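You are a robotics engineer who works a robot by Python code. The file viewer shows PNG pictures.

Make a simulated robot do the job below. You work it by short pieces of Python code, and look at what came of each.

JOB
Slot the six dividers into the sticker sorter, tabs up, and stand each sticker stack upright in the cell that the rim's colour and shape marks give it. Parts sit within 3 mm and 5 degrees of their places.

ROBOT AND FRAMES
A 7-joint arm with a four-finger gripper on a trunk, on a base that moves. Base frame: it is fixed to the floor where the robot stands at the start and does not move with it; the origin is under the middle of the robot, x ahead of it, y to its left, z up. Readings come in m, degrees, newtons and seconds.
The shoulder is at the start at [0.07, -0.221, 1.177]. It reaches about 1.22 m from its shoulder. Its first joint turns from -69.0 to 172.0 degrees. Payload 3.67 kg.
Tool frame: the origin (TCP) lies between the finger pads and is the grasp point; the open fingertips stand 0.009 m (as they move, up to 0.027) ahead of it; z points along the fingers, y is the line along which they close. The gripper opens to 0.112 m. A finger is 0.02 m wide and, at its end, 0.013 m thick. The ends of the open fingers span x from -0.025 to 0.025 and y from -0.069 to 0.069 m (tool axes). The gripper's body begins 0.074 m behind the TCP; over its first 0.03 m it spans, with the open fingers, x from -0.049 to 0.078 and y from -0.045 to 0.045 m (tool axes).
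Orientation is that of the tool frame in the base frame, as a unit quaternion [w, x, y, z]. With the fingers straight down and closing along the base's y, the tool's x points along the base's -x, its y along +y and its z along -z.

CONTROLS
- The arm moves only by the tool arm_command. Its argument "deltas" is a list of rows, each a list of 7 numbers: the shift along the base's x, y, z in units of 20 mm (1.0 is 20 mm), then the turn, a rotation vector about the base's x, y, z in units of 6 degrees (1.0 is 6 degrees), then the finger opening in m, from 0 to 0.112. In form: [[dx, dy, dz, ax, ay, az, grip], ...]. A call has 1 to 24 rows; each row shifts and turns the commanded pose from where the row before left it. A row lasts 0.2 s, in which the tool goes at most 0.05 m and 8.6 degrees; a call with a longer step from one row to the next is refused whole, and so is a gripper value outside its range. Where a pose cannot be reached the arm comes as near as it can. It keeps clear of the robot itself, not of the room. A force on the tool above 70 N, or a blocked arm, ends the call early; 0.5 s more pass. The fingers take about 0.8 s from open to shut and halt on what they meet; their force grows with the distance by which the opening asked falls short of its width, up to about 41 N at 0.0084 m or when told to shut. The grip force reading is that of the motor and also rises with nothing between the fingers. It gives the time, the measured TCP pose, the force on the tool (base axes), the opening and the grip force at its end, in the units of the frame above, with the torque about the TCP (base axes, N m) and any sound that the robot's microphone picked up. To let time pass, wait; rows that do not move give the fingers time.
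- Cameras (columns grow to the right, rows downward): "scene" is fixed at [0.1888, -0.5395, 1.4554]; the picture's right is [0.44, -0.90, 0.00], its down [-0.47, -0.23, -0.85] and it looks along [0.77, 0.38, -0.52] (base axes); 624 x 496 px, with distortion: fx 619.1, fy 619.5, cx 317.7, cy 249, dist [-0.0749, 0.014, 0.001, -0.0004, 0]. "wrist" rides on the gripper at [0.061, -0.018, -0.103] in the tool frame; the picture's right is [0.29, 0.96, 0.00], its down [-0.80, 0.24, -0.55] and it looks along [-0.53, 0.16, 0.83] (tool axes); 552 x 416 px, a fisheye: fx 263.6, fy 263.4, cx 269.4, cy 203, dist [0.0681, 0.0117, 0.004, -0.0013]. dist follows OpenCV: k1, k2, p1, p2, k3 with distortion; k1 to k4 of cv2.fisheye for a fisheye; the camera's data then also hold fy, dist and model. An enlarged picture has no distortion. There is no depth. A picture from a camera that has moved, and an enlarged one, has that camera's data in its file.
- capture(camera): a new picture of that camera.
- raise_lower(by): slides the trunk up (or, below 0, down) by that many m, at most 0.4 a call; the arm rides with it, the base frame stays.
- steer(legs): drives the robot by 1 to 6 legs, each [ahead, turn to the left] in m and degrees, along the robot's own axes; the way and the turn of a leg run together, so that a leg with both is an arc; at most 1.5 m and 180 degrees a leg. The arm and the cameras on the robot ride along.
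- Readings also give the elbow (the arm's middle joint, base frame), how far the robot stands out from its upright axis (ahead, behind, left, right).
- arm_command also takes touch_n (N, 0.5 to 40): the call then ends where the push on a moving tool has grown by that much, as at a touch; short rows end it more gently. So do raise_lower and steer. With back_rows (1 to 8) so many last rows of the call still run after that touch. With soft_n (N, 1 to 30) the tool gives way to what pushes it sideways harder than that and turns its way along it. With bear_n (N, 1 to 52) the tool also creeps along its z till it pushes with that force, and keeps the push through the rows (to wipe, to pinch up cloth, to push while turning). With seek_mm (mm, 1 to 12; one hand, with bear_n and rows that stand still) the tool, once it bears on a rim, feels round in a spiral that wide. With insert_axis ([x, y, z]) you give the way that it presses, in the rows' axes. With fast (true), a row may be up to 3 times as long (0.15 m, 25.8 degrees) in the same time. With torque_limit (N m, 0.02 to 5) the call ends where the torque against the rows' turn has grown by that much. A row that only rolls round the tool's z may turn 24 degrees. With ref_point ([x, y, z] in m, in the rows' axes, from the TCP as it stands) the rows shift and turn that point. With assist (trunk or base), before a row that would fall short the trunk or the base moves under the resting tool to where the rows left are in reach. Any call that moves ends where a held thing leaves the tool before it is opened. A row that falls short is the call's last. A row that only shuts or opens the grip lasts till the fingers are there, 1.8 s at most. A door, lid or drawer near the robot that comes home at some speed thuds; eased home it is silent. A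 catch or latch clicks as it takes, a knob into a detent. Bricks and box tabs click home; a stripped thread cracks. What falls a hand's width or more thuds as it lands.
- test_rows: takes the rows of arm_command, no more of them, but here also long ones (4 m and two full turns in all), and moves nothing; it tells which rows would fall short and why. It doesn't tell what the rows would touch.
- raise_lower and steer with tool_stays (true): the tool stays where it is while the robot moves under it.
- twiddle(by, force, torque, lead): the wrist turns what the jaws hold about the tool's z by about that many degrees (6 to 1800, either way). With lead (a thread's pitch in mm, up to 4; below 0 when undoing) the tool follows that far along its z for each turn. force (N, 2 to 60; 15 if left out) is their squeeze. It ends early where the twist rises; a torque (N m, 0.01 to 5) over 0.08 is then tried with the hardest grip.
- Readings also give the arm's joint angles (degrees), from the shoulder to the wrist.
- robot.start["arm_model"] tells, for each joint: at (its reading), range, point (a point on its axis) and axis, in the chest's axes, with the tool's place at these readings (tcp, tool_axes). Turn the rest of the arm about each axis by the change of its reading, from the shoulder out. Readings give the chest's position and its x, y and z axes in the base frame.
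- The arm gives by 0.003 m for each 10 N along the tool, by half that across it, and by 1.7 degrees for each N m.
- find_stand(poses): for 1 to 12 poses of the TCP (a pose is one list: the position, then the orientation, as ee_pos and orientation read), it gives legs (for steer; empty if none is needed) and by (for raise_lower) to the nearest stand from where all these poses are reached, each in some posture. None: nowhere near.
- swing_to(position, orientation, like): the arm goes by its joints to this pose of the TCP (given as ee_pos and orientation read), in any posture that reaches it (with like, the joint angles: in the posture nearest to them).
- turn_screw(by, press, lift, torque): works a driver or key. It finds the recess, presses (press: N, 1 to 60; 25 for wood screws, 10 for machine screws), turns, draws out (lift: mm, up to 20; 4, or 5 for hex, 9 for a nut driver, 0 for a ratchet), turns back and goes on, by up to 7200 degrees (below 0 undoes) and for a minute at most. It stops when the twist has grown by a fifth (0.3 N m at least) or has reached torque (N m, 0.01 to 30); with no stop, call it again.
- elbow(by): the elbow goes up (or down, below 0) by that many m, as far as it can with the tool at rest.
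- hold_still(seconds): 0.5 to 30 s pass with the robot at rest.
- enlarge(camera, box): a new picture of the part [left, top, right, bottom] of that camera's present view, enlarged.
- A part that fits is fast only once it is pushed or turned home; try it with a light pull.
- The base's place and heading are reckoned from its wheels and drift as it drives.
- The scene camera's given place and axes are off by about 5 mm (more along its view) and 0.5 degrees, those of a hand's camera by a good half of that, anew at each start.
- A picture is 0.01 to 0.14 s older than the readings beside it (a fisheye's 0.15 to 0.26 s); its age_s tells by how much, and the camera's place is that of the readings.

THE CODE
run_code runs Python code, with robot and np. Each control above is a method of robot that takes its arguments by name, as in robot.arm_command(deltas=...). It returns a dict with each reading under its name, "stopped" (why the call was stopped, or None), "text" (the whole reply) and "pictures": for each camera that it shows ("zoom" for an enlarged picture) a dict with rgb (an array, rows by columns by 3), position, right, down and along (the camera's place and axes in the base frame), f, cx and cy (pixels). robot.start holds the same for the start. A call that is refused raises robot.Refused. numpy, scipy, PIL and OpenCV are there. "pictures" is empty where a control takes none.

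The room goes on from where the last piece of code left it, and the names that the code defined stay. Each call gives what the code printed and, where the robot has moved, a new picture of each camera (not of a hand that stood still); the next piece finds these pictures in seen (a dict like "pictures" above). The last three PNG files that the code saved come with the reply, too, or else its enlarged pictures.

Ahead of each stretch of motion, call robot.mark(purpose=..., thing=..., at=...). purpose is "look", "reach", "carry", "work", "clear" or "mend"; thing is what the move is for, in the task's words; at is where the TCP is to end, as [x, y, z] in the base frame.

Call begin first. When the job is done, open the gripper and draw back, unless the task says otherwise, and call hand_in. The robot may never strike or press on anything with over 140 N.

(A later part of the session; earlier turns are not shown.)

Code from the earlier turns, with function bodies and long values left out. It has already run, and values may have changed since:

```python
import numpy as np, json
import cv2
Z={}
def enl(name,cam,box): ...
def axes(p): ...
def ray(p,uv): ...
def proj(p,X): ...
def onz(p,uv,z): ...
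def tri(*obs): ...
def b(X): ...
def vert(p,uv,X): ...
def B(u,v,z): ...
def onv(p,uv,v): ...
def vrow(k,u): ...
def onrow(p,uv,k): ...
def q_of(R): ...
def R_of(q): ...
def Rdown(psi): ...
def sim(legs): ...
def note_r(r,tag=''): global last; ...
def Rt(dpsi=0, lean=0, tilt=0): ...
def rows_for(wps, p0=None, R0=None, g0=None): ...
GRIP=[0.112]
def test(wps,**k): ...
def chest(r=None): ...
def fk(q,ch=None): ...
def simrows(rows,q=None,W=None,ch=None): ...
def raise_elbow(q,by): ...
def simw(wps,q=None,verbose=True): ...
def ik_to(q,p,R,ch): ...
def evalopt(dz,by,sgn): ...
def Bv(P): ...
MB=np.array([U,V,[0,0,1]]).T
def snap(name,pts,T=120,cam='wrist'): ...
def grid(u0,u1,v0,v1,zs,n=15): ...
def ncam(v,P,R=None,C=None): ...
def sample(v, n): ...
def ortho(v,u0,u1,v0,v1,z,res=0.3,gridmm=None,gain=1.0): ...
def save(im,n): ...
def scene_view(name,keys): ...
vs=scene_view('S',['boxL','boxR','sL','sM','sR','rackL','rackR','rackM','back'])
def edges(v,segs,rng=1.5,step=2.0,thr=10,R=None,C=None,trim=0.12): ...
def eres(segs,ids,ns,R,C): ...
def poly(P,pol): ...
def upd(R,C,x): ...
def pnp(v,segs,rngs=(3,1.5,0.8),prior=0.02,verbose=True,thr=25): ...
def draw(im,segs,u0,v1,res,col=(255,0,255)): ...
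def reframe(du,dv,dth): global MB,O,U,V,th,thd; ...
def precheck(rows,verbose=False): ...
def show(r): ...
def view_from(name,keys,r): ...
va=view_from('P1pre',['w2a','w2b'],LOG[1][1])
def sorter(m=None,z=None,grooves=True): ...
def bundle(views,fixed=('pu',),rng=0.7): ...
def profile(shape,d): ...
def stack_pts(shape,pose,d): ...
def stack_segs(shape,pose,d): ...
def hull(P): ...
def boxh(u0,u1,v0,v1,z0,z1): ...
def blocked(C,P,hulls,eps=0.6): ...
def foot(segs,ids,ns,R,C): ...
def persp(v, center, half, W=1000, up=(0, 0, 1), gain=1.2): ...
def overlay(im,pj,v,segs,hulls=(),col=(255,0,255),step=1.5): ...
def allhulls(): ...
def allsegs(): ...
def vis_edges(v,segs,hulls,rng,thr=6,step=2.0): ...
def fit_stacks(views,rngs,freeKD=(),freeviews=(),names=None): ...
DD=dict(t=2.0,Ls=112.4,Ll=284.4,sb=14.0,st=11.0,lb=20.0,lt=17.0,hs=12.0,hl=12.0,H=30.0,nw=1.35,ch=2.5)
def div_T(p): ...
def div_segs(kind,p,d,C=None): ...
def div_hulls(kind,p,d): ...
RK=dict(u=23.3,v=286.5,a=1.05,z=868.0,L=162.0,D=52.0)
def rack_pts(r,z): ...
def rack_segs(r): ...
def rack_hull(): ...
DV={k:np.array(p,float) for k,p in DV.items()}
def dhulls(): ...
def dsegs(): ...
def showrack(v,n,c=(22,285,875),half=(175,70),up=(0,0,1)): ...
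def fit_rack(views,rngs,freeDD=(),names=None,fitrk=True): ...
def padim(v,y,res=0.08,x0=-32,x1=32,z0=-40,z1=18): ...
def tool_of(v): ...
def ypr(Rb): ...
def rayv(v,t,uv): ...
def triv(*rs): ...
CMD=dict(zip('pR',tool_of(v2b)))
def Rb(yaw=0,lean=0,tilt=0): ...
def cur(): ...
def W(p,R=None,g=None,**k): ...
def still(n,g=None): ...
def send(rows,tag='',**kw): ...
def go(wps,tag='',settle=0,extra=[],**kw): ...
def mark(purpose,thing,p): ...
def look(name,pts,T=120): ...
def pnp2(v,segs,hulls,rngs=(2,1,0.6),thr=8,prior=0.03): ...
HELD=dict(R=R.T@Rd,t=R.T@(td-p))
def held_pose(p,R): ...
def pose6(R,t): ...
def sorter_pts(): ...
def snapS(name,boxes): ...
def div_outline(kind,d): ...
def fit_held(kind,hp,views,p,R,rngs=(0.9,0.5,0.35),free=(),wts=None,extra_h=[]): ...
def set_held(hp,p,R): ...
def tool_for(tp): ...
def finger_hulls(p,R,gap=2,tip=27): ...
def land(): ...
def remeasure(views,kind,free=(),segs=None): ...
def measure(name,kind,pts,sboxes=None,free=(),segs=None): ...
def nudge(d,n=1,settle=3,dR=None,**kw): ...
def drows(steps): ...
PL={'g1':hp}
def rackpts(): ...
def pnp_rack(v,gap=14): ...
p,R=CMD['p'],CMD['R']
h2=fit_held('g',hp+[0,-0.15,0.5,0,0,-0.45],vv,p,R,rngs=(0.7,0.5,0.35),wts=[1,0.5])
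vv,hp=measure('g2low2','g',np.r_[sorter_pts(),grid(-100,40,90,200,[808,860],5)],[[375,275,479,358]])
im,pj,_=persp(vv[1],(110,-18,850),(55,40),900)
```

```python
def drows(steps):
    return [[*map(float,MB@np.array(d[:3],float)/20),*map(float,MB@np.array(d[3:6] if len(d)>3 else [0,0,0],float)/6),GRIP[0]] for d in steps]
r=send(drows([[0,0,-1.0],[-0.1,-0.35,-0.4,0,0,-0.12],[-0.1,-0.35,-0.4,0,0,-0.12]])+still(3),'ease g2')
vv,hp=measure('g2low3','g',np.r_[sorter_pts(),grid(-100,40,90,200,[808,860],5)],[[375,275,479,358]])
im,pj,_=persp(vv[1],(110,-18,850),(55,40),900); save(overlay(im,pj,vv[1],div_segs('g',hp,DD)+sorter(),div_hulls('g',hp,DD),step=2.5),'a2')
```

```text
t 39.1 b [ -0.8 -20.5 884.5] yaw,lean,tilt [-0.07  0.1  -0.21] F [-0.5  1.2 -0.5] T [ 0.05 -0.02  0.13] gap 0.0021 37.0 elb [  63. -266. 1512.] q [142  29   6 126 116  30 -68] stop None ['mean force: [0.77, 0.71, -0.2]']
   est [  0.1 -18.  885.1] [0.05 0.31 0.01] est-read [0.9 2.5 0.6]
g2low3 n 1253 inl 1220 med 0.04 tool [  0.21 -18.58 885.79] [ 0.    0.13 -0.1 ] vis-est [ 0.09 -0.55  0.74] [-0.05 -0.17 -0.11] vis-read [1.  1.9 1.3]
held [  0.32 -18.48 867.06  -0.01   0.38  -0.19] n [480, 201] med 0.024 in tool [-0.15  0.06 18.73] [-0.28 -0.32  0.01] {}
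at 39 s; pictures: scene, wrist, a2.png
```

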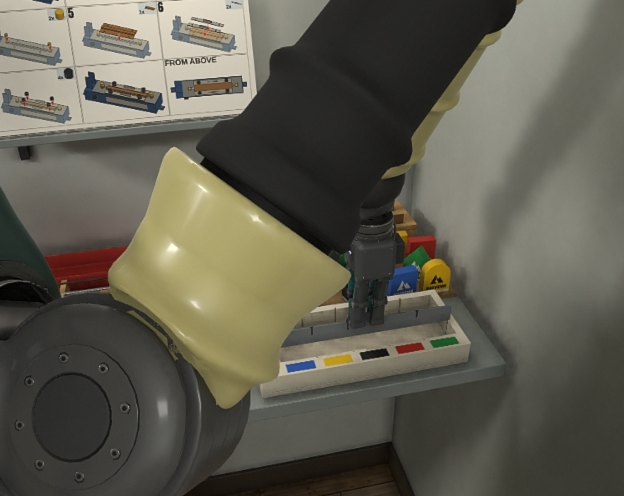

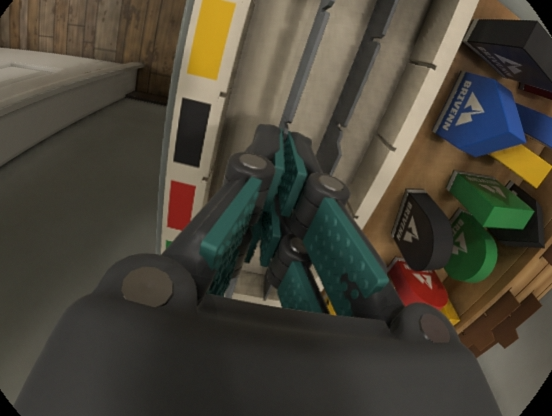

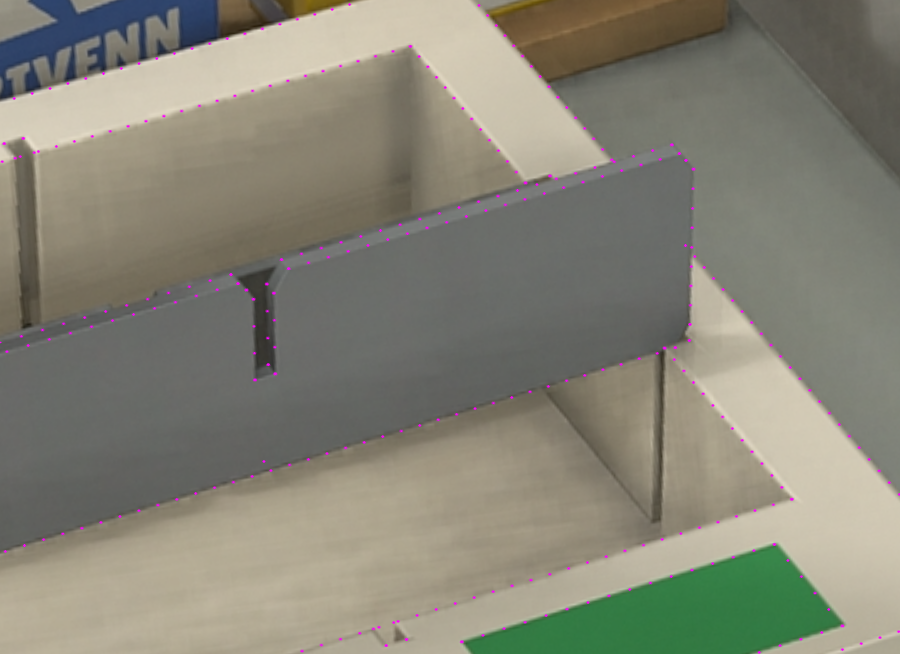

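```python
r=send(drows([[-0.1,0.15,-1.5],[0,0.15,-3]]+[[0,0,-5]]*4+[[0,0,-3],[0,0,-1.5],[0,0,-1]])+still(2),'insert g2',touch_n=5)
vv,hp=measure('g2seat','g',np.r_[sorter_pts(),grid(-100,40,90,200,[808,860],5)],[[375,275,479,358],[290,285,394,368]])
im,pj,_=persp(vv[1],(50,0,835),(120,55),1300); save(im,'a2')
```

```text
t 41.4 b [ -0.8 -19.6 855.4] yaw,lean,tilt [-0.17  0.26 -0.  ] F [ 0.4 -0.3  1.7] T [-0.01  0.03  0.18] gap 0.0021 36.2 elb [  63. -242. 1500.] q [139  28   5 126 114  26 -66] stop stopped in row 9: the force on the tool changed by as much as was asked; the commanded pose now lies on the row's line, as far along as the tool got []
   est [  0.2 -18.6 856.8] [-0.17  0.26 -0.  ] est-read [1.  1.  1.4]
g2seat n 962 inl 942 med 0.035 tool [ -0.45 -17.81 856.81] [-0.02  0.28 -0.  ] vis-est [-0.62  0.79  0.01] [0.15 0.02 0.  ] vis-read [0.4 1.8 1.4]
held [ -0.34 -17.65 837.21  -0.1    0.01  -0.36] n [475, 264] med 0.065 in tool [-0.21  0.16 19.6 ] [-0.   -0.64  0.08] {}
at 41 s; pictures: scene, wrist, a2.png
```

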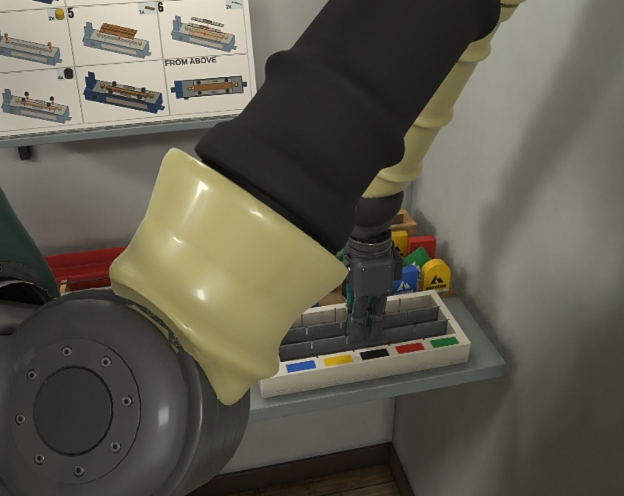

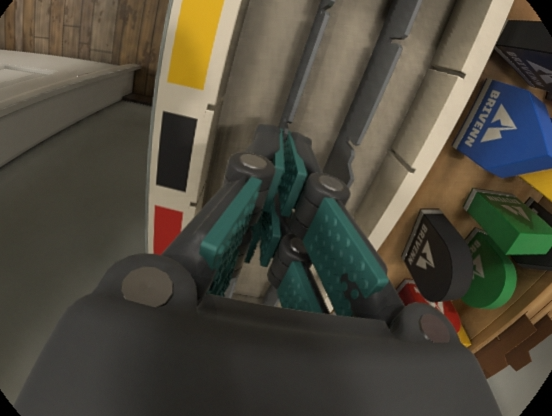

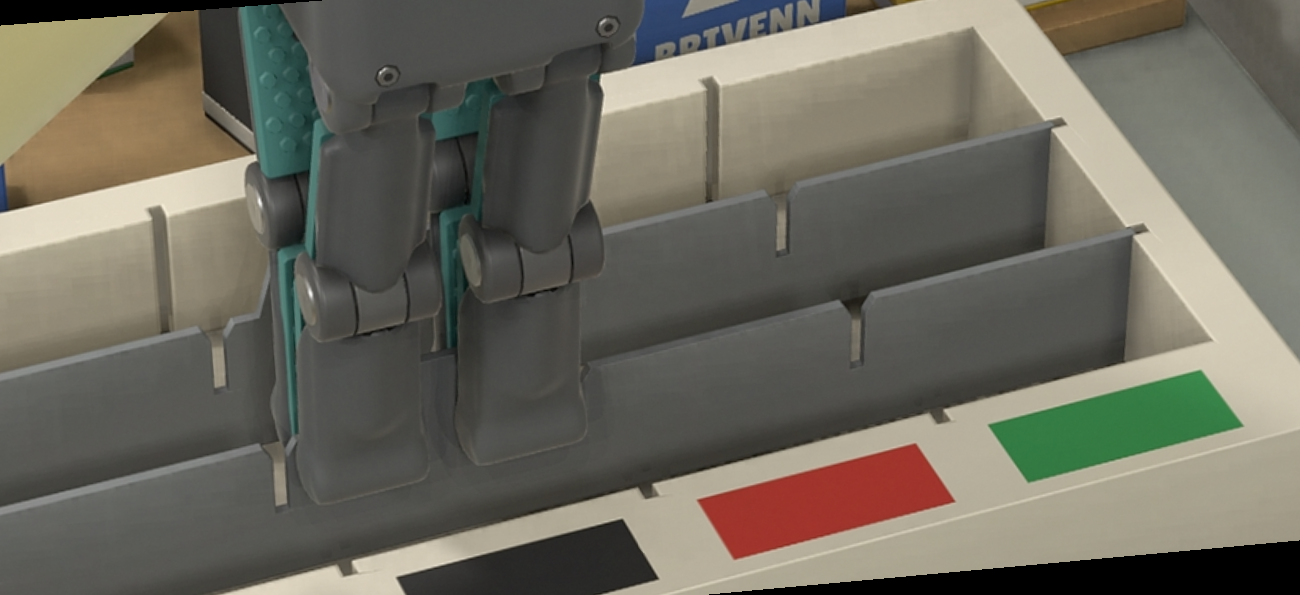

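```python
PL['g2']=hp
sv=snapS('s',[[310,170,450,340]])
def toolbox(p,R):
    S=[]
    for z,r in [(-74,45),(-100,45),(-125,45),(-150,45),(-175,35),(-222,45)]:
        S+=poly([p+R@np.array([x,y,z]) for x,y in [(-r,-r),(r,-r),(r,r),(-r,r)]],0)
    return S
im,pj,_=persp(sv,CMD['p']+[0,0,130],(100,150),600,gain=1.6); i1=overlay(im,pj,sv,toolbox(CMD['p'],CMD['R']),step=4)
s2v=dict(tiles=[Z['s2']],R=vs['R'],C=vs['C']); pa,Ra=tool_of(va)
im,pj,unp=persp(s2v,pa+[0,0,160],(100,150),600,gain=1.6)
for z in (-100,-120,-140,-160):
    for x in (50,61,78):
        q=pj(pa+Ra@np.array([x,-18,z]))[0]; cv2.circle(im,(int(q[0]),int(q[1])),3,(0,255,255),-1)
i2=overlay(im,pj,s2v,toolbox(pa,Ra),step=4); save(np.hstack([i1,i2]),'a1')
```

```text
at 41 s; pictures: a1.png
```

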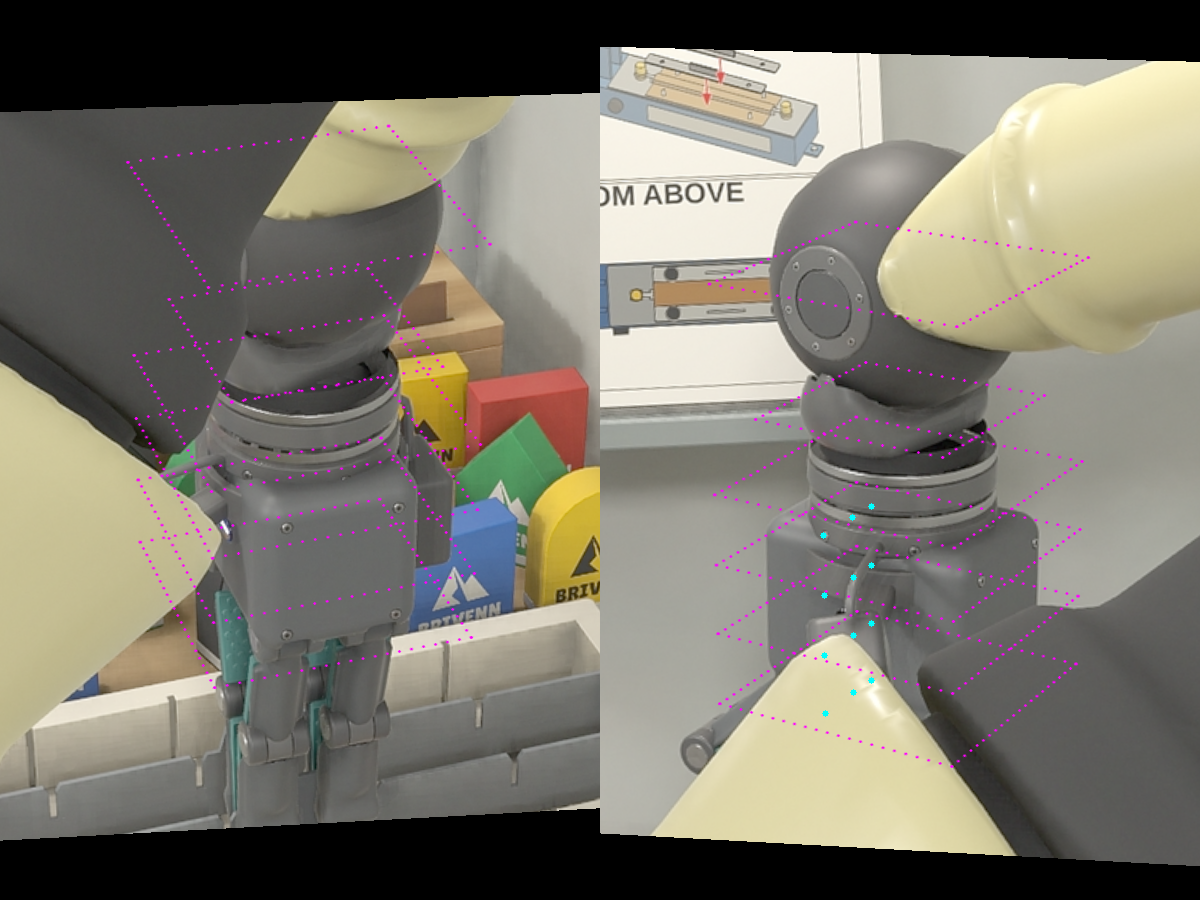

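```python
simw([dict(p=B(120,246,935),R=Rt(0)),dict(p=B(84,-18,880),R=Rt(-90)),dict(p=B(120,298,935),R=Rt(0)),dict(p=B(28,-18,880),R=Rt(-90)),dict(p=B(-40,244,935),R=Rt(0,5)),dict(p=B(-84,-18,880),R=Rt(-90,5)),dict(p=B(-40,296,935),R=Rt(0,5)),dict(p=B(-28,-18,880),R=Rt(-90,5))])
mark('clear','second long divider',CMD['p']+[0,0,40])
r=send(still(1,0.014),'open')
p=CMD['p'].copy()
mark('reach','short divider',(120,246.2,909))
r=go([W(p+[0,0,50],step=0.02,rad=0.02),W((45,90,945),Rb(0.78),step=0.045,rad=0.05),W((120,246.2,950),step=0.04,rad=0.02),W((120,246.2,934),step=0.010)],'pre b2',settle=3)
def rackpts(): c=CMD['p']; return np.r_[grid(c[0]-90,c[0]+60,230,340,[868,888],6),grid(c[0]-90,190,90,230,[808,860],8)]
v=look('b2pre',rackpts())
def pnp_rack(v,gap=14): 
    pnp2(v,allsegs()+rack_segs(RK),allhulls()+dhulls()+[rack_hull()],(2.5,1.2))
    p,R=pnp2(v,allsegs()+rack_segs(RK)+dsegs(),allhulls()+dhulls()+[rack_hull()]+finger_hulls(CMD['p'],CMD['R'],gap),(0.9,0.6,0.4)); CMD['p'],CMD['R']=p,R; return p,R
p,R=pnp_rack(v)
im,pj,_=persp(v,(90,240,875),(90,90),900,up=(1,0,0)); save(overlay(im,pj,v,dsegs()+rack_segs(RK)+allsegs(),allhulls()+dhulls()+[rack_hull()],step=2.5),'a1')
```

```text
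[120. 246. 935.] elb [  83. -164. 1406.] q [123.  27.  26.  82. 134.  56. -92.]
[ 84. -18. 880.] elb [  14. -219. 1533.] q [141.  20.  -7. 119. 149.  22. -14.]
[120. 298. 935.] elb [  69. -126. 1378.] q [118.  24.  30.  73. 135.  60. -93.]
[ 28. -18. 880.] elb [ -19. -198. 1546.] q [142.  16.  -5. 124. 149.  19.  -9.]
[-40. 244. 935.] elb [  56. -147. 1426.] q [125.  24.  33.  94. 133.  52. -78.]
[-84. -18. 880.] elb [-102. -155. 1567.] q [143.   6.   0. 134. 152.   5.  -1.]
[-40. 296. 935.] elb [  45. -114. 1399.] q [120.  21.  36.  85. 134.  56. -80.]
[-28. -18. 880.] elb [ -51. -183. 1559.] q [143.  12.  -3. 130. 146.   9.  -2.]
t 42.2 b [ -1.3 -19.4 855.1] yaw,lean,tilt [-0.17  0.26 -0.  ] F [ 0.8 -0.6  0.8] T [-0.    0.01 -0.01] gap 0.0142 0.0 elb [  62. -241. 1500.] q [139  28   5 126 114  26 -66] stop None ['mean force: [-0.26, -0.07, 0.42]']
   est [ -0.4 -17.8 856.8] [-0.02  0.28 -0.  ] est-read [0.9 1.6 1.7]
t 45.2 b [120.  245.9 933.1] yaw,lean,tilt [ 0.7  -0.15  0.06] F [-0.2 -0.7 -0.2] T [-0.04 -0.   -0.01] gap 0.0142 0.0 elb [  80. -164. 1405.] q [123  27  26  82 134  55 -92] stop None ['mean force: [-0.12, 0.05, -0.16]']
   est [120.  246.2 934. ] [ 0.78  0.   -0.  ] est-read [0.  0.3 0.9]
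b2pre n 948 inl 695 med 0.099 tool [121.03 245.94 934.08] [ 0.93 -0.03  0.22] vis-est [ 1.03 -0.26  0.08] [ 0.15 -0.03  0.22] vis-read [1.1 0.1 1. ]
b2pre n 944 inl 905 med 0.077 tool [121.05 245.93 934.11] [ 0.91 -0.03  0.21] vis-est [ 1.05 -0.27  0.11] [ 0.13 -0.03  0.21] vis-read [1.1 0.1 1. ]
at 45 s; pictures: scene, wrist, a1.png
```

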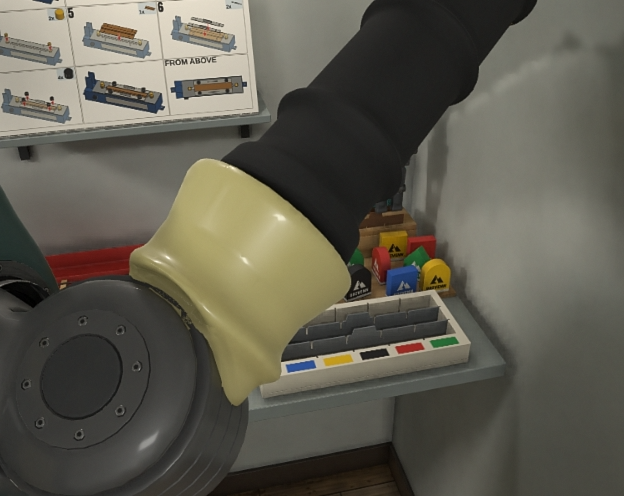

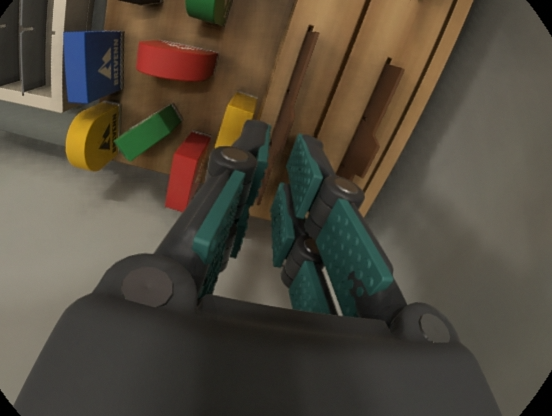

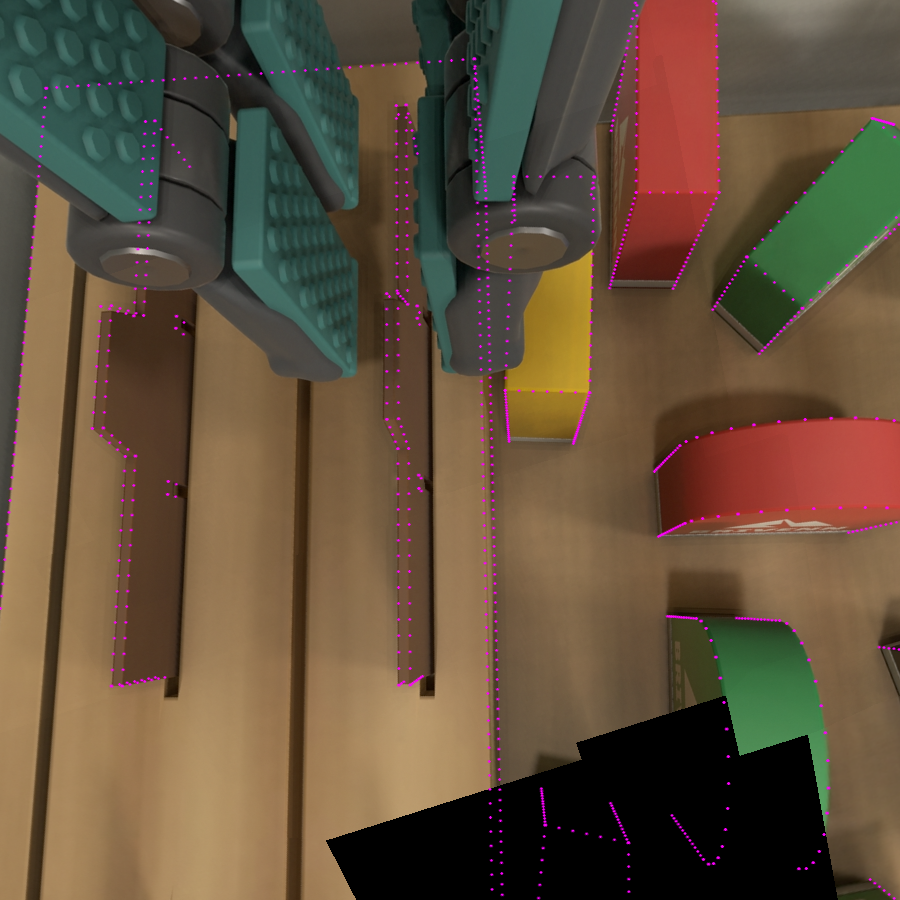

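```python
def grip_short(k,lean=0):
    u=DV[k][0]+18; v0={'b1':244.6,'b2':244.6,'b3':296.8,'b4':296.8}[k]+0.0136*u
    R=Rb(0.78,lean); tip=np.array([u,v0,882.0]); pg=tip-27*R[:,2]
    r=go([W(pg+[0,0,10],R,step=0.012),W(pg,step=0.008)],'down '+k,extra=still(1,0.0),settle=1)
    assert 0.001<r['finger_gap']<0.004 and not r['stopped']
    Rd,td=div_T([DV[k][0],v0-0.0136*18,888.0,0.78,0]); HELD.update(R=R.T@Rd,t=R.T@(td-pg)); del DV[k]
grip_short('b2')
p=CMD['p'].copy()
pt,Rt_=tool_for([84,0,873,-90,0]); print(pt,ypr(Rt_))
mark('carry','short divider',pt-[0,0,35])
r=go([W(p+[0,0,14],step=0.008),W(p+[0,0,40],step=0.02,rad=0.012),W((95,40,945),Rt_,step=0.04,astep=8.4,rad=0.03),W(pt+[0,0,28],step=0.025,rad=0.012),W(pt+[0,0,6],step=0.012),W(pt,step=0.005)],'carry b2',settle=3)
def spts(): c=CMD['p']; return np.r_[grid(-160,150,-80,-55,[838],12),grid(-160,150,50,65,[838],12),grid(-170,150,-50,50,[838],10),grid(c[0]-5,c[0]+5,0,60,[838,870],6)]
v=look('b2hover',spts())
p,R=pnp2(v,sorter(),finger_hulls(CMD['p'],CMD['R']),(2.5,1.2,0.6,0.4),thr=15)
hp=pose6(*held_pose(p,R)); print(hp)
im,pj,_=persp(v,(84,25,855),(40,45),700,up=(0,-1,0),gain=1.4); save(np.hstack([im.copy(),overlay(im,pj,v,div_segs('b',hp,DD)+sorter(),div_hulls('b',hp,DD),step=2)]),'a1')
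```

```text
t 46.8 b [118.  244.2 908.3] yaw,lean,tilt [ 0.59 -0.21 -0.35] F [-0.6 -0.3 -0.9] T [-0.03 -0.02  0.  ] gap 0.002 37.0 elb [  85. -157. 1396.] q [122  27  26  83 133  53 -92] stop None ['mean force: [-0.22, 0.2, -0.22]']
   est [120.1 246.2 909. ] [ 0.78  0.   -0.  ] est-read [2.1 2.  0.7]
[ 83.9997 -18.0017 894.    ] [-90.   0.   0.]
t 51.7 b [ 81.1 -18.4 892.5] yaw,lean,tilt [-90.2   -0.47   0.05] F [ 0.2  0.6 -0.7] T [ 0.    0.02 -0.01] gap 0.002 36.6 elb [  43. -262. 1530.] q [143  26  -3 119 135  28  -2] stop None ['mean force: [-0.15, -0.4, -0.47]']
   est [ 84. -18. 894.] [-90.   0.   0.] est-read [2.9 0.4 1.5]
b2hover n 755 inl 749 med 0.034 tool [ 82.94 -16.85 894.26] [-90.21  -0.29   0.09] vis-est [-1.06  1.15  0.26] [-0.21 -0.29  0.09] vis-read [1.8 1.5 1.8]
[ 82.9698   1.0423 873.166  -90.2103  -0.0872  -0.2892]
at 52 s; pictures: scene, wrist, a1.png
```

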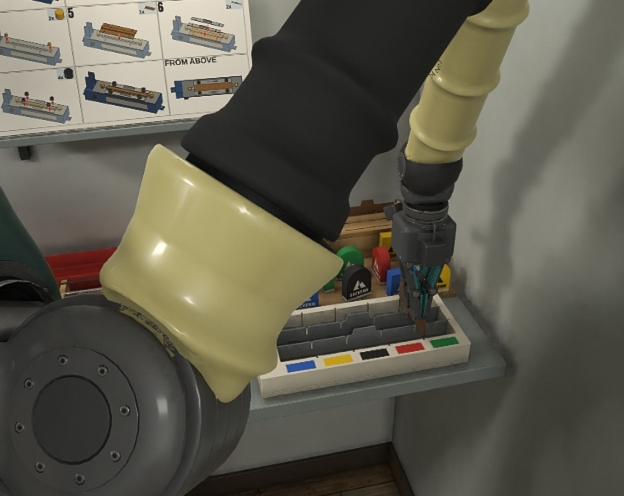

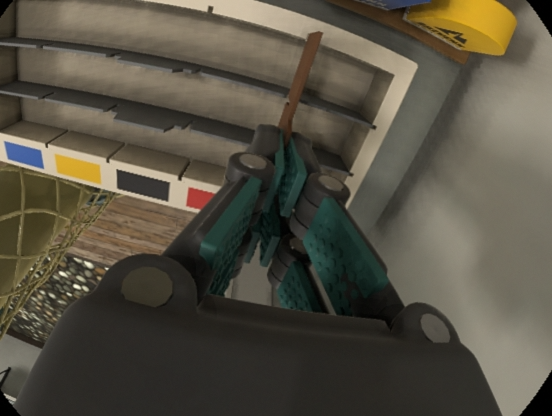

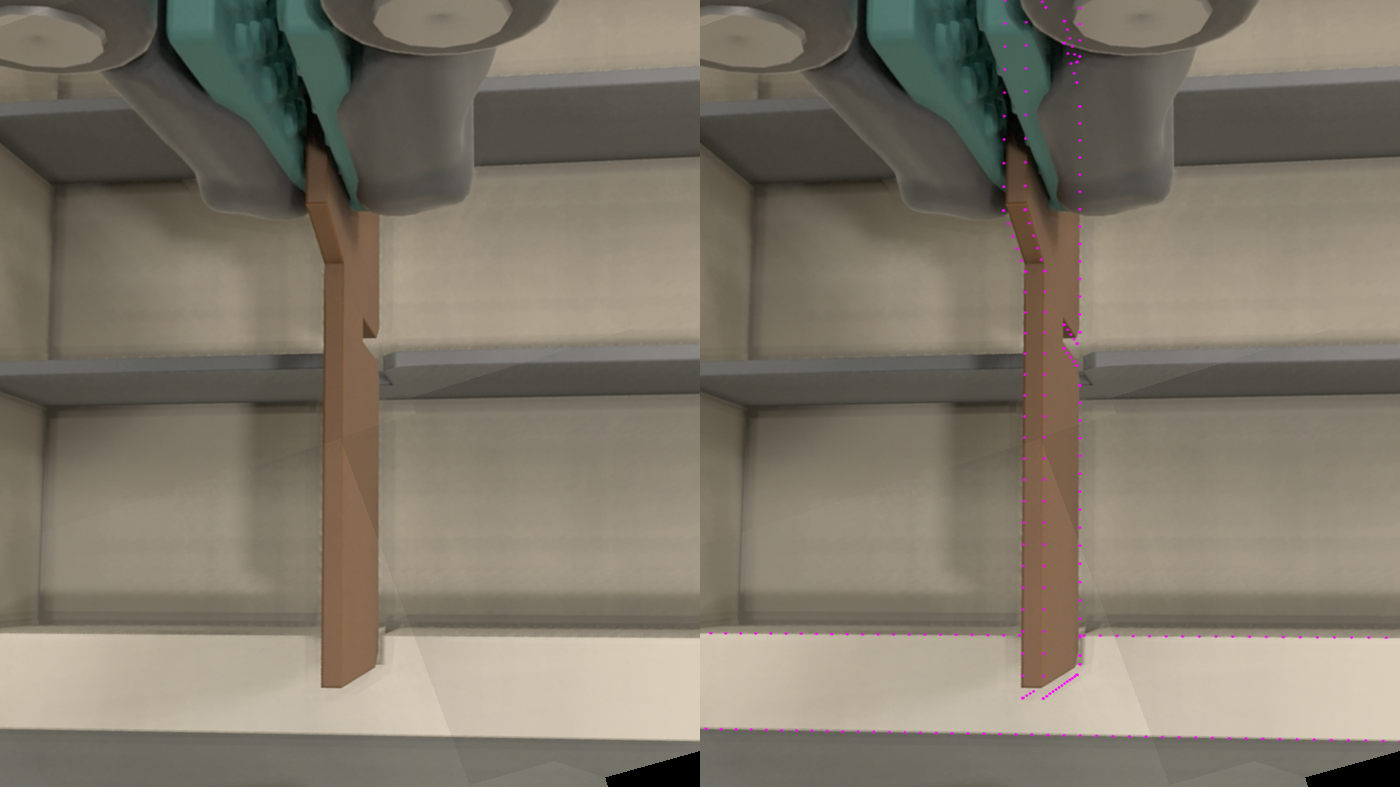

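```python
DD.update(Ls=112.3,hs=12.0,sb=14.0,st=11.3,nb=14.7)
sv=snapS('s',[[370,275,474,358]])
hp=fit_held('b',hp+[0,-0.9,0,0,0,0],[v],p,R,rngs=(0.9,0.5,0.35),free=())
hp=fit_held('b',hp,[v,sv],p,R,rngs=(0.7,0.5,0.35),free=('nb','hs','st','sb'),wts=[1,0.5]); set_held(hp,p,R)
def showheld(v,sv,hp):
    im,pj,_=persp(v,(hp[0],25,hp[2]-15),(25,45),450,up=(0,-1,0),gain=1.4); i1=overlay(im,pj,v,div_segs('b',hp,DD)+sorter(),div_hulls('b',hp,DD),step=2)
    im,pj,_=persp(sv,(hp[0],-20,hp[2]-15),(40,45),720,gain=1.4); i2=overlay(im,pj,sv,div_segs('b',hp,DD)+sorter(),div_hulls('b',hp,DD),step=2.5); save(np.hstack([i1,i2]),'a1')
showheld(v,sv,hp)
```

```text
held [ 83.06   0.08 872.79 -90.32  -0.08   0.14] n [227] med 0.023 in tool [17.04  0.1  21.38] [-0.01  0.43  0.11] {}
held [ 83.05   0.18 873.27 -90.3   -0.08  -0.27] n [228, 77] med 0.028 in tool [17.14  0.09 20.91] [-0.01  0.02  0.09] {'nb': 14.91, 'hs': 11.83, 'st': 10.68, 'sb': 14.08}
at 52 s; pictures: a1.png
```

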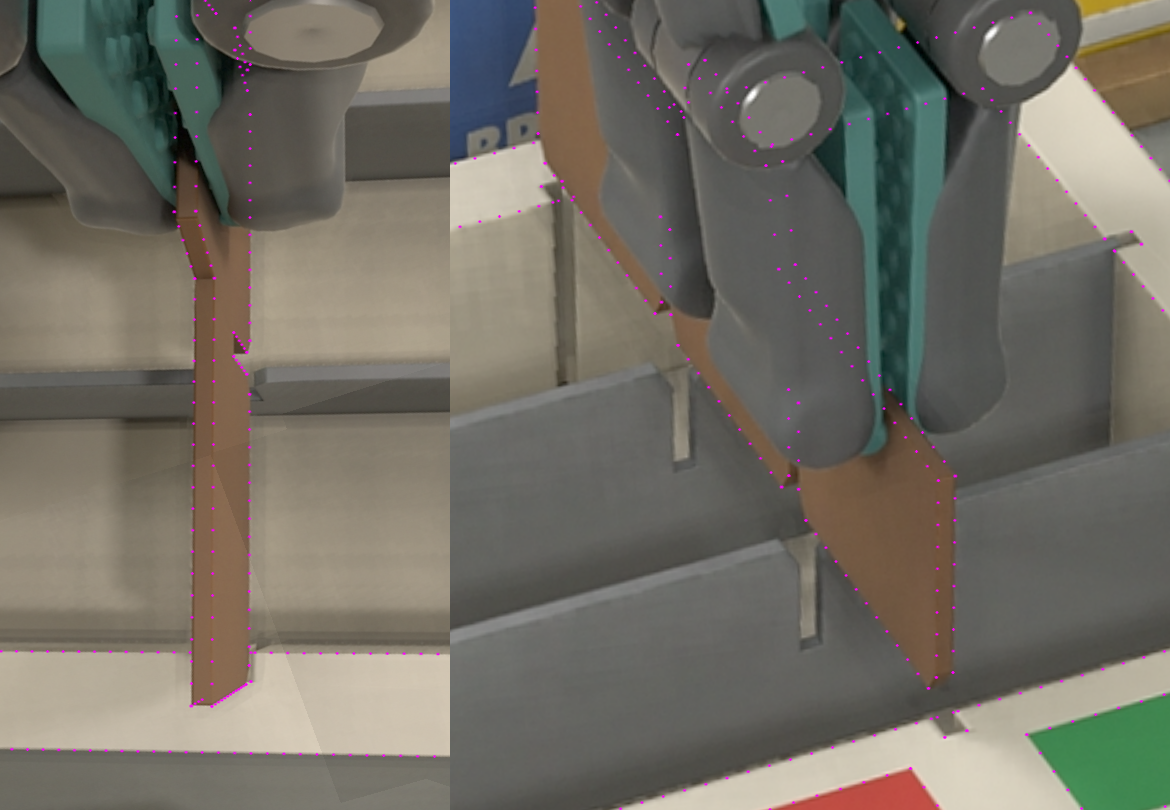

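```python
def insert_rows(hp,ut,gain=0.75,yaw_t=-90):
    Rh,t=div_T(hp); bot=t-30*Rh[:,2]; du=(ut-bot[0])*gain; dv=(0-bot[1])*gain; dy=(yaw_t-hp[3])*gain
    h=bot[2]-839.2; rest=839.2-4-808+1.2
    st=[[du*0.7,dv*0.7,-h*0.6,0,0,dy*0.7],[du*0.3,dv*0.3,-h*0.4,0,0,dy*0.3]]+[[0,0,-0.8]]*5+[[0,0,-2],[0,0,-3.5]]+[[0,0,-5]]*3+[[0,0,-(rest-20.5-4.5)],[0,0,-2],[0,0,-1.5],[0,0,-1]]
    print('corr',np.round([du,dv,dy],2)); return drows(st)+still(2)
mark('work','short divider',CMD['p']-[0,0,35])
r=send(insert_rows(hp,84),'insert b2',touch_n=3)
def meas_short(name,sbox):
    v=look(name,spts()); sv=snapS('s',[sbox])
    p,R=pnp2(v,sorter(),finger_hulls(CMD['p'],CMD['R']),(2.5,1.2,0.6,0.4),thr=15)
    hp=fit_held('b',pose6(*held_pose(p,R)),[v,sv],p,R,rngs=(0.8,0.5,0.35),wts=[1,0.5],extra_h=WALLS+sum([div_hulls(k[0],q,DD) for k,q in PL.items()],[])); set_held(hp,p,R); showheld(v,sv,hp); return v,sv,hp
WALLS=[boxh(-173,151,-81,-53,800,838),boxh(-173,151,53,65,800,838),boxh(-173,-139,-81,65,800,838),boxh(139,151,-81,65,800,838)]
PL={'g1':np.array([0,18,838,0,0.]),'g2':np.array([0,-18,838,0,0.])}
v,sv,hp=meas_short('b2in',[370,275,474,358])
```

```text
corr [ 0.74 -0.03  0.23]
t 53.0 b [ 83.4 -20.1 887.3] yaw,lean,tilt [-90.2   -0.47   0.05] F [ 1.  -0.3 -0.3] T [ 0.02 -0.02  0.  ] gap 0.002 37.1 elb [  45. -259. 1525.] q [143  26  -3 119 135  27  -2] stop stopped in row 4: the force on the tool changed by as much as was asked; the commanded pose now lies on the row's line, as far along as the tool got []
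   est [ 84.4 -19.1 888.7] [-90.2   -0.47   0.05] est-read [1.  1.  1.4]
b2in n 734 inl 728 med 0.034 tool [ 84.55 -16.96 889.36] [-90.22  -0.23   0.1 ] vis-est [0.12 2.17 0.66] [-0.02  0.24  0.05] vis-read [1.1 3.2 2.1]
held [ 84.66   0.13 868.31 -90.35  -0.08  -0.23] n [227, 73] med 0.026 in tool [17.17  0.08 20.98] [-0.01 -0.01  0.13] {}
at 53 s; pictures: scene, wrist, a1.png
```

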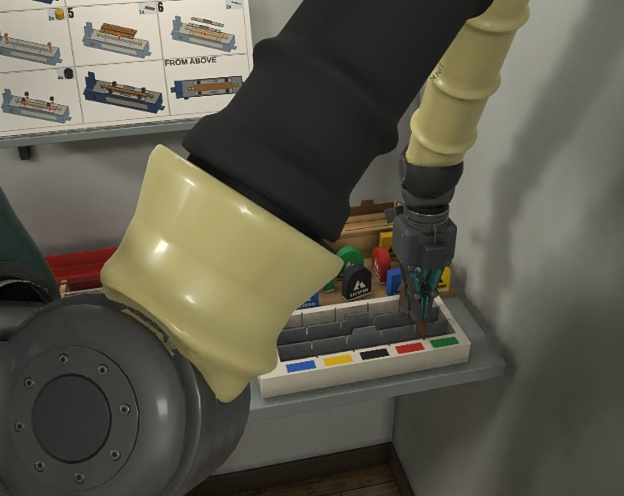

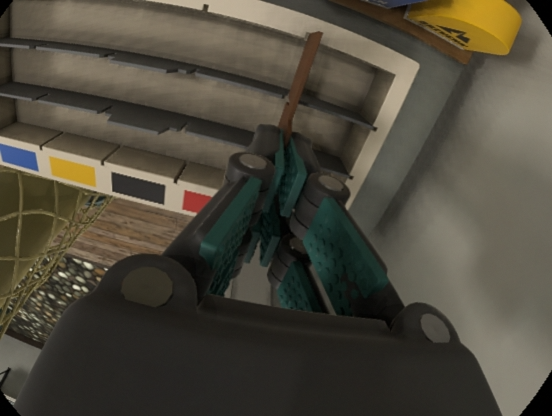

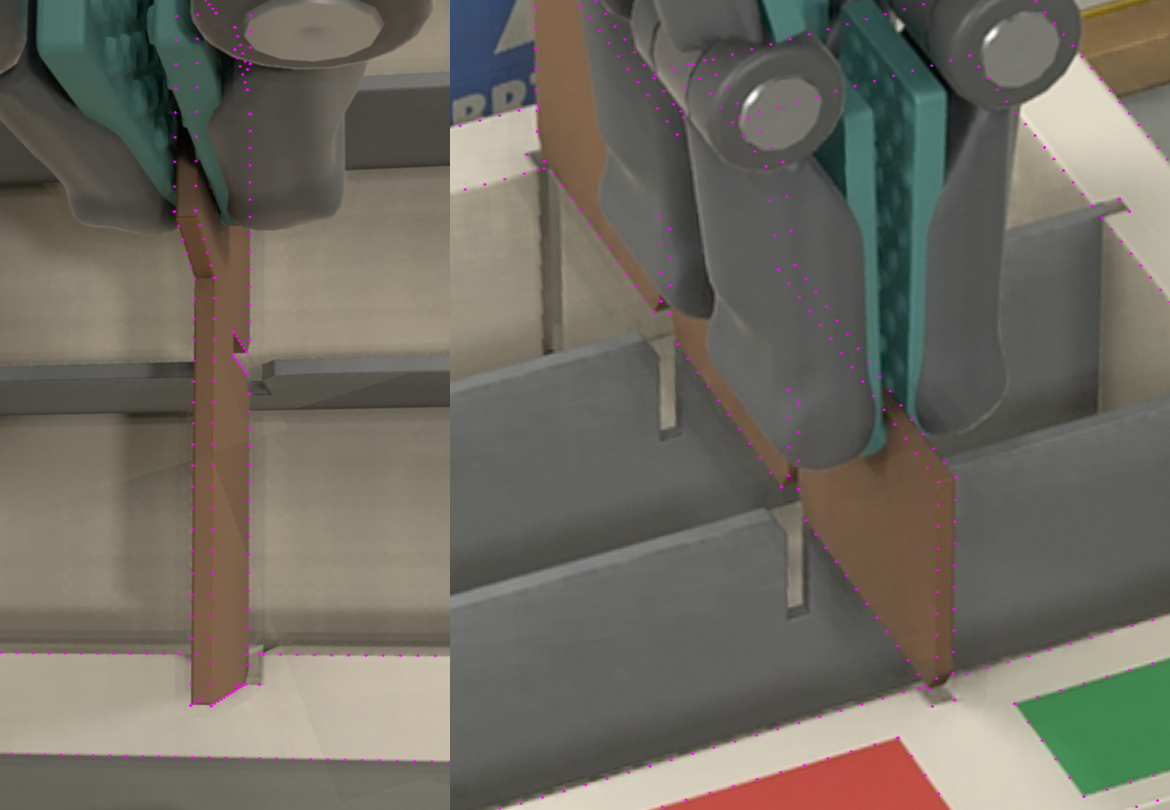

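```python
r=send(drows([[-0.25,0,-0.5,0,0,0.12],[-0.25,0,-0.4,0,0,0.12],[-0.15,0,-0.4]])+still(3),'ease b2')
v,sv,hp=meas_short('b2in2',[370,275,474,358])
```

```text
t 54.3 b [ 82.4 -19.  886.4] yaw,lean,tilt [-89.73  -0.4   -0.1 ] F [ 0.8 -0.3 -0.4] T [ 0.   -0.01  0.02] gap 0.002 36.3 elb [  46. -260. 1526.] q [143  26  -3 119 135  27  -2] stop None ['mean force: [0.08, -0.16, -0.16]']
   est [ 83.9 -17.  888.1] [-89.98  -0.23   0.1 ] est-read [1.5 2.1 1.7]
b2in2 n 731 inl 722 med 0.033 tool [ 83.85 -17.76 888.93] [-89.75  -0.23   0.1 ] vis-est [-0.05 -0.8   0.87] [0.23 0.   0.01] vis-read [1.4 1.3 2.5]
held [ 83.81  -0.68 867.9  -89.9   -0.01  -0.2 ] n [225, 72] med 0.025 in tool [17.16  0.07 20.96] [-0.09  0.03  0.15] {}
at 54 s; pictures: scene, wrist, a1.png
```

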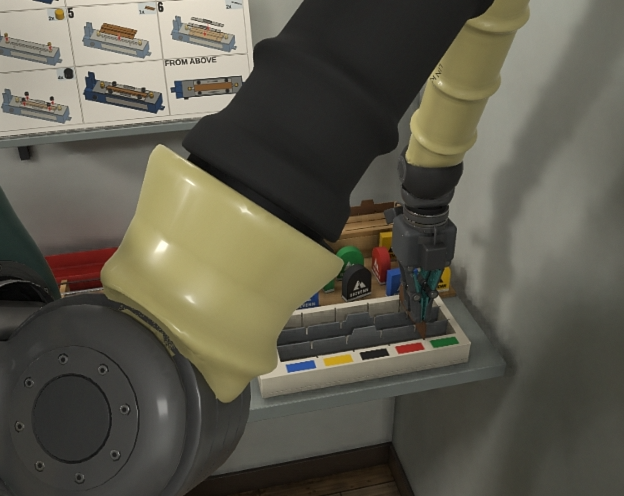

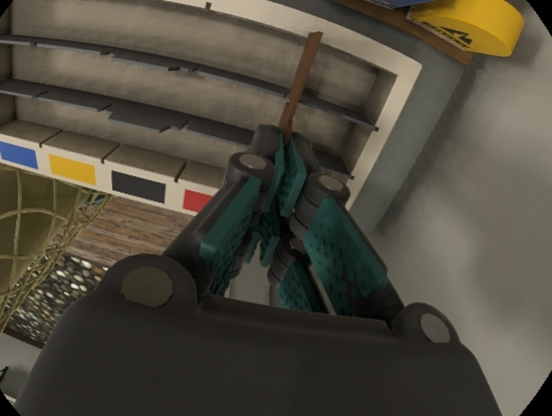

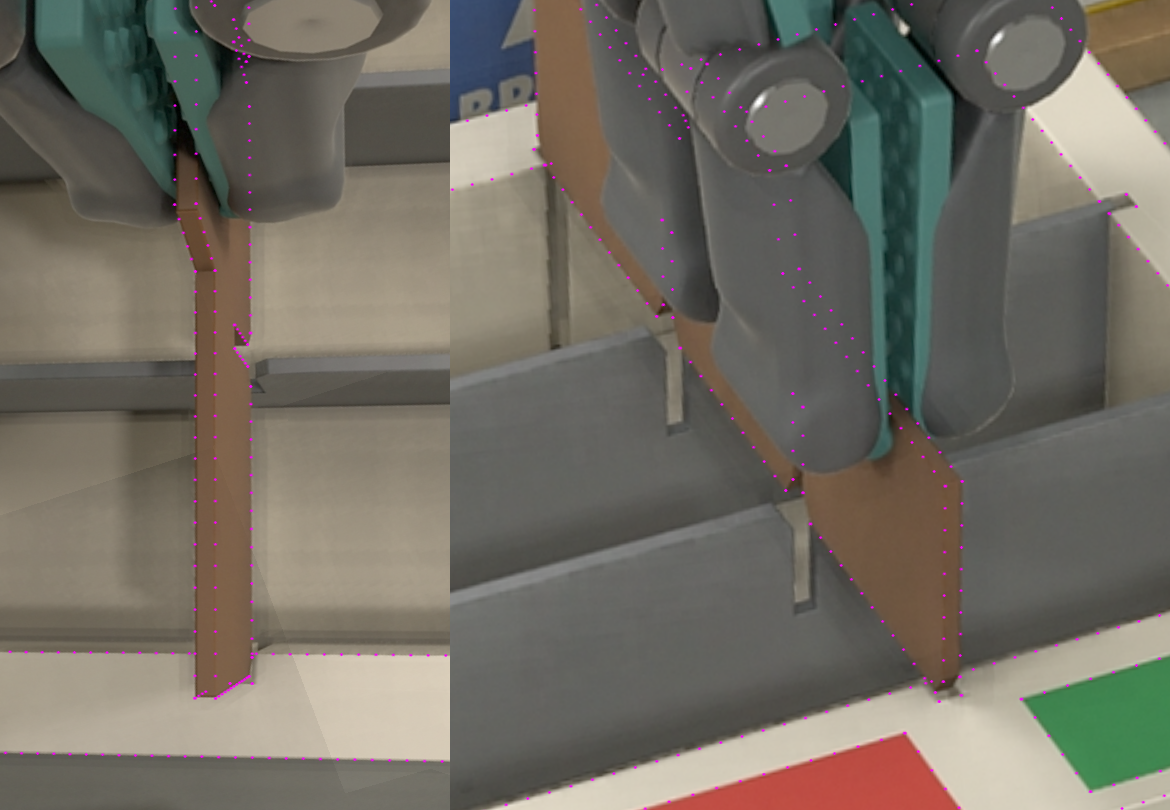

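```python
def seat_rows(h,d=(0,0)):
    # h: height of the lower edge above the floor
    st=[[0,0,-0.8],[d[0]/2,d[1]/2,-1.2],[d[0]/2,d[1]/2,-2],[0,0,-3.5]]; rest=h-7.5-3.3
    n=int(np.ceil(rest/5)); st+=[[0,0,-rest/n]]*n+[[0,0,-2],[0,0,-1.3],[0,0,-1],[0,0,-0.7]]
    return drows(st)+still(2)
r=send(seat_rows(hp[2]-30-808,(0.1,0.5)),'seat b2',touch_n=6)
v,sv,hp=meas_short('b2seat',[370,275,474,358])
```

```text
t 57.4 b [ 81.9 -18.6 857.7] yaw,lean,tilt [-89.88  -0.22   0.08] F [ 0.3 -1.2  2.2] T [ 0.12 -0.02  0.01] gap 0.002 36.8 elb [  52. -239. 1510.] q [140  26  -3 119 133  24  -1] stop stopped in row 13: the force on the tool changed by as much as was asked; the commanded pose now lies on the row's line, as far along as the tool got []
   est [ 82.9 -17.6 859.1] [-89.88  -0.22   0.08] est-read [1.  1.  1.4]
b2seat n 544 inl 524 med 0.027 tool [ 83.82 -17.22 859.24] [-89.75  -0.05   0.14] vis-est [0.96 0.37 0.14] [0.13 0.17 0.06] vis-read [2.  1.4 1.5]
held [ 83.72   0.21 837.81 -90.08   0.5   -1.14] n [167, 15] med 0.028 in tool [17.45  0.02 21.42] [-0.63 -1.09  0.33] {}
at 57 s; pictures: scene, wrist, a1.png
```

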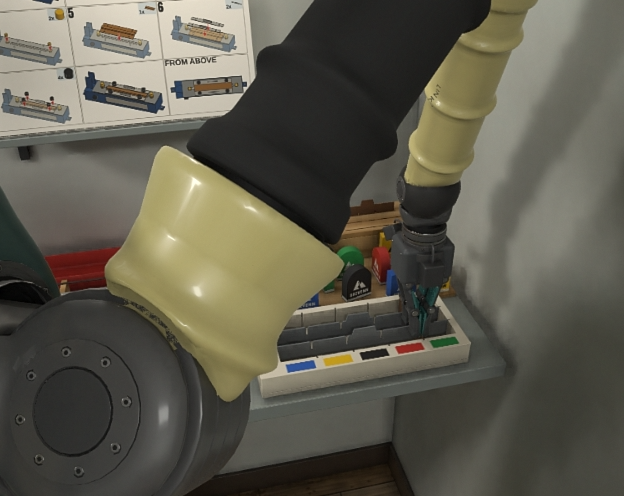

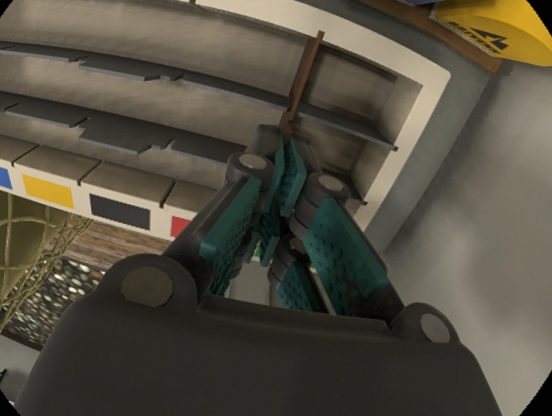

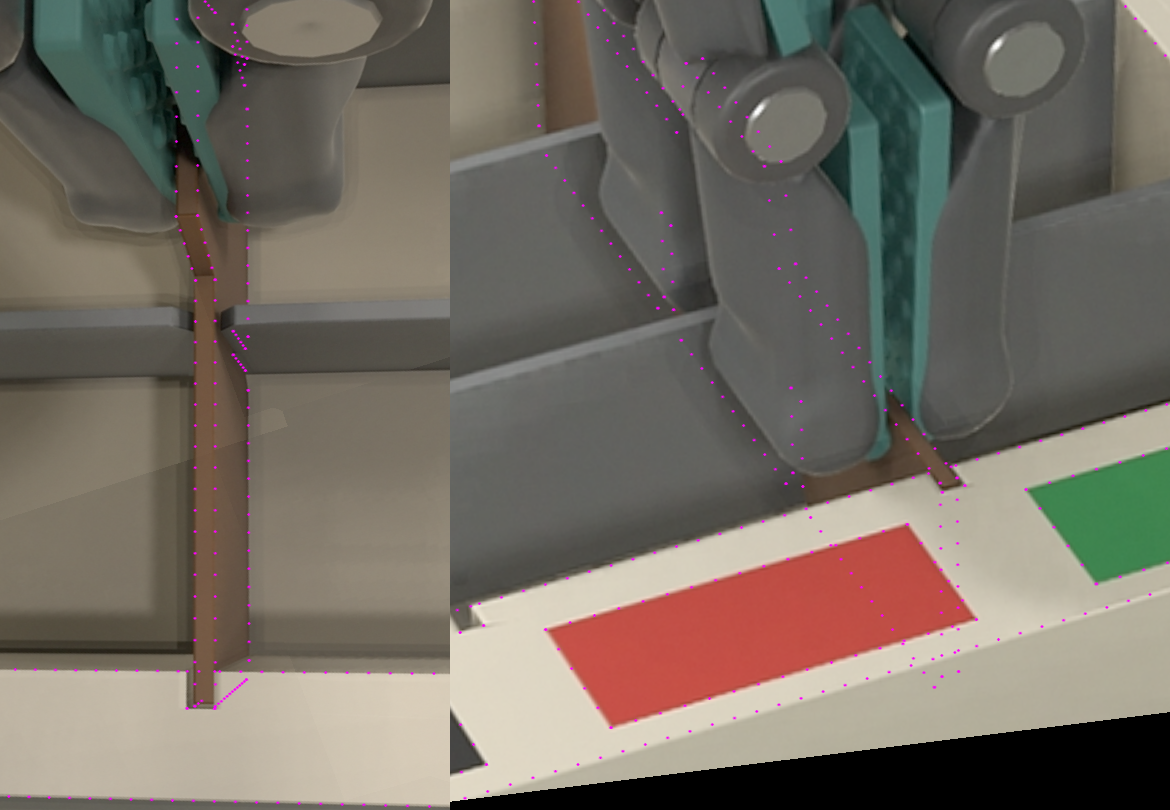

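```python
PL['b2']=np.array([84,0,838,-90,0.])
def to_short(k,lean=0,via=None):
    mark('clear','short divider',CMD['p']+[0,0,40]); send(still(1,0.014),'open'); p=CMD['p'].copy()
    u=DV[k][0]+18; v0={'b1':244.6,'b2':244.6,'b3':296.8,'b4':296.8}[k]+0.0136*u
    R=Rb(0.78,lean); pg=np.array([u,v0,882.0])-27*R[:,2]
    mark('reach','short divider',pg)
    via=via if via is not None else (pg[0]*0.75+p[0]*0.25,min(v0-70,190),945)
    r=go([W(p+[0,0,24],step=0.016),W(p+[0,0,55],step=0.025,rad=0.015),W(via,R,step=0.045,astep=8.4,rad=0.04),W(pg+[0,0,38],step=0.035,rad=0.015),W(pg+[0,0,26],step=0.010)],'pre '+k,settle=3)
    v=look(k+'pre',rackpts()); pnp_rack(v)
    im,pj,_=persp(v,(u-30,v0,875),(90,90),700,up=(1,0,0)); save(overlay(im,pj,v,dsegs()+rack_segs(RK)+allsegs(),allhulls()+dhulls()+[rack_hull()],step=2.5),'a1')
to_short('b4')
```

```text
t 58.0 b [ 81.3 -18.5 857.3] yaw,lean,tilt [-89.88  -0.22   0.08] F [0.2 0.5 0. ] T [ 0.02 -0.01  0.01] gap 0.014 0.1 elb [  52. -239. 1510.] q [140  26  -3 119 133  24  -1] stop None ['mean force: [0.21, -0.44, 0.43]']
   est [ 83.8 -17.2 859.2] [-89.75  -0.05   0.14] est-read [2.5 1.3 1.9]
pred elbow max u 114.0 end [  83. -137. 1364.] margins [ 25.  49. 112.  25.  29.  53.  81.]
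Traceback (most recent call last):
  File "code61", line 12, in <module>
    to_short('b4')
    ~~~~~~~~^^^^^^
  File "code61", line 9, in to_short
    r=go([W(p+[0,0,24],step=0.016),W(p+[0,0,55],step=0.025,rad=0.015),W(via,R,step=0.045,astep=8.4,rad=0.04),W(pg+[0,0,38],step=0.035,rad=0.015),W(pg+[0,0,26],step=0.010)],'pre '+k,settle=3)
  File "code34", line 23, in go
    precheck(rows); return send(rows,tag,**kw)
    ~~~~~~~~^^^^^^
  File "code23", line 12, in precheck
    assert E[:,0].max()<112,'elbow near wall'
           ^^^^^^^^^^^^^^^^
AssertionError: elbow near wall
at 58 s; pictures: scene, wrist
```

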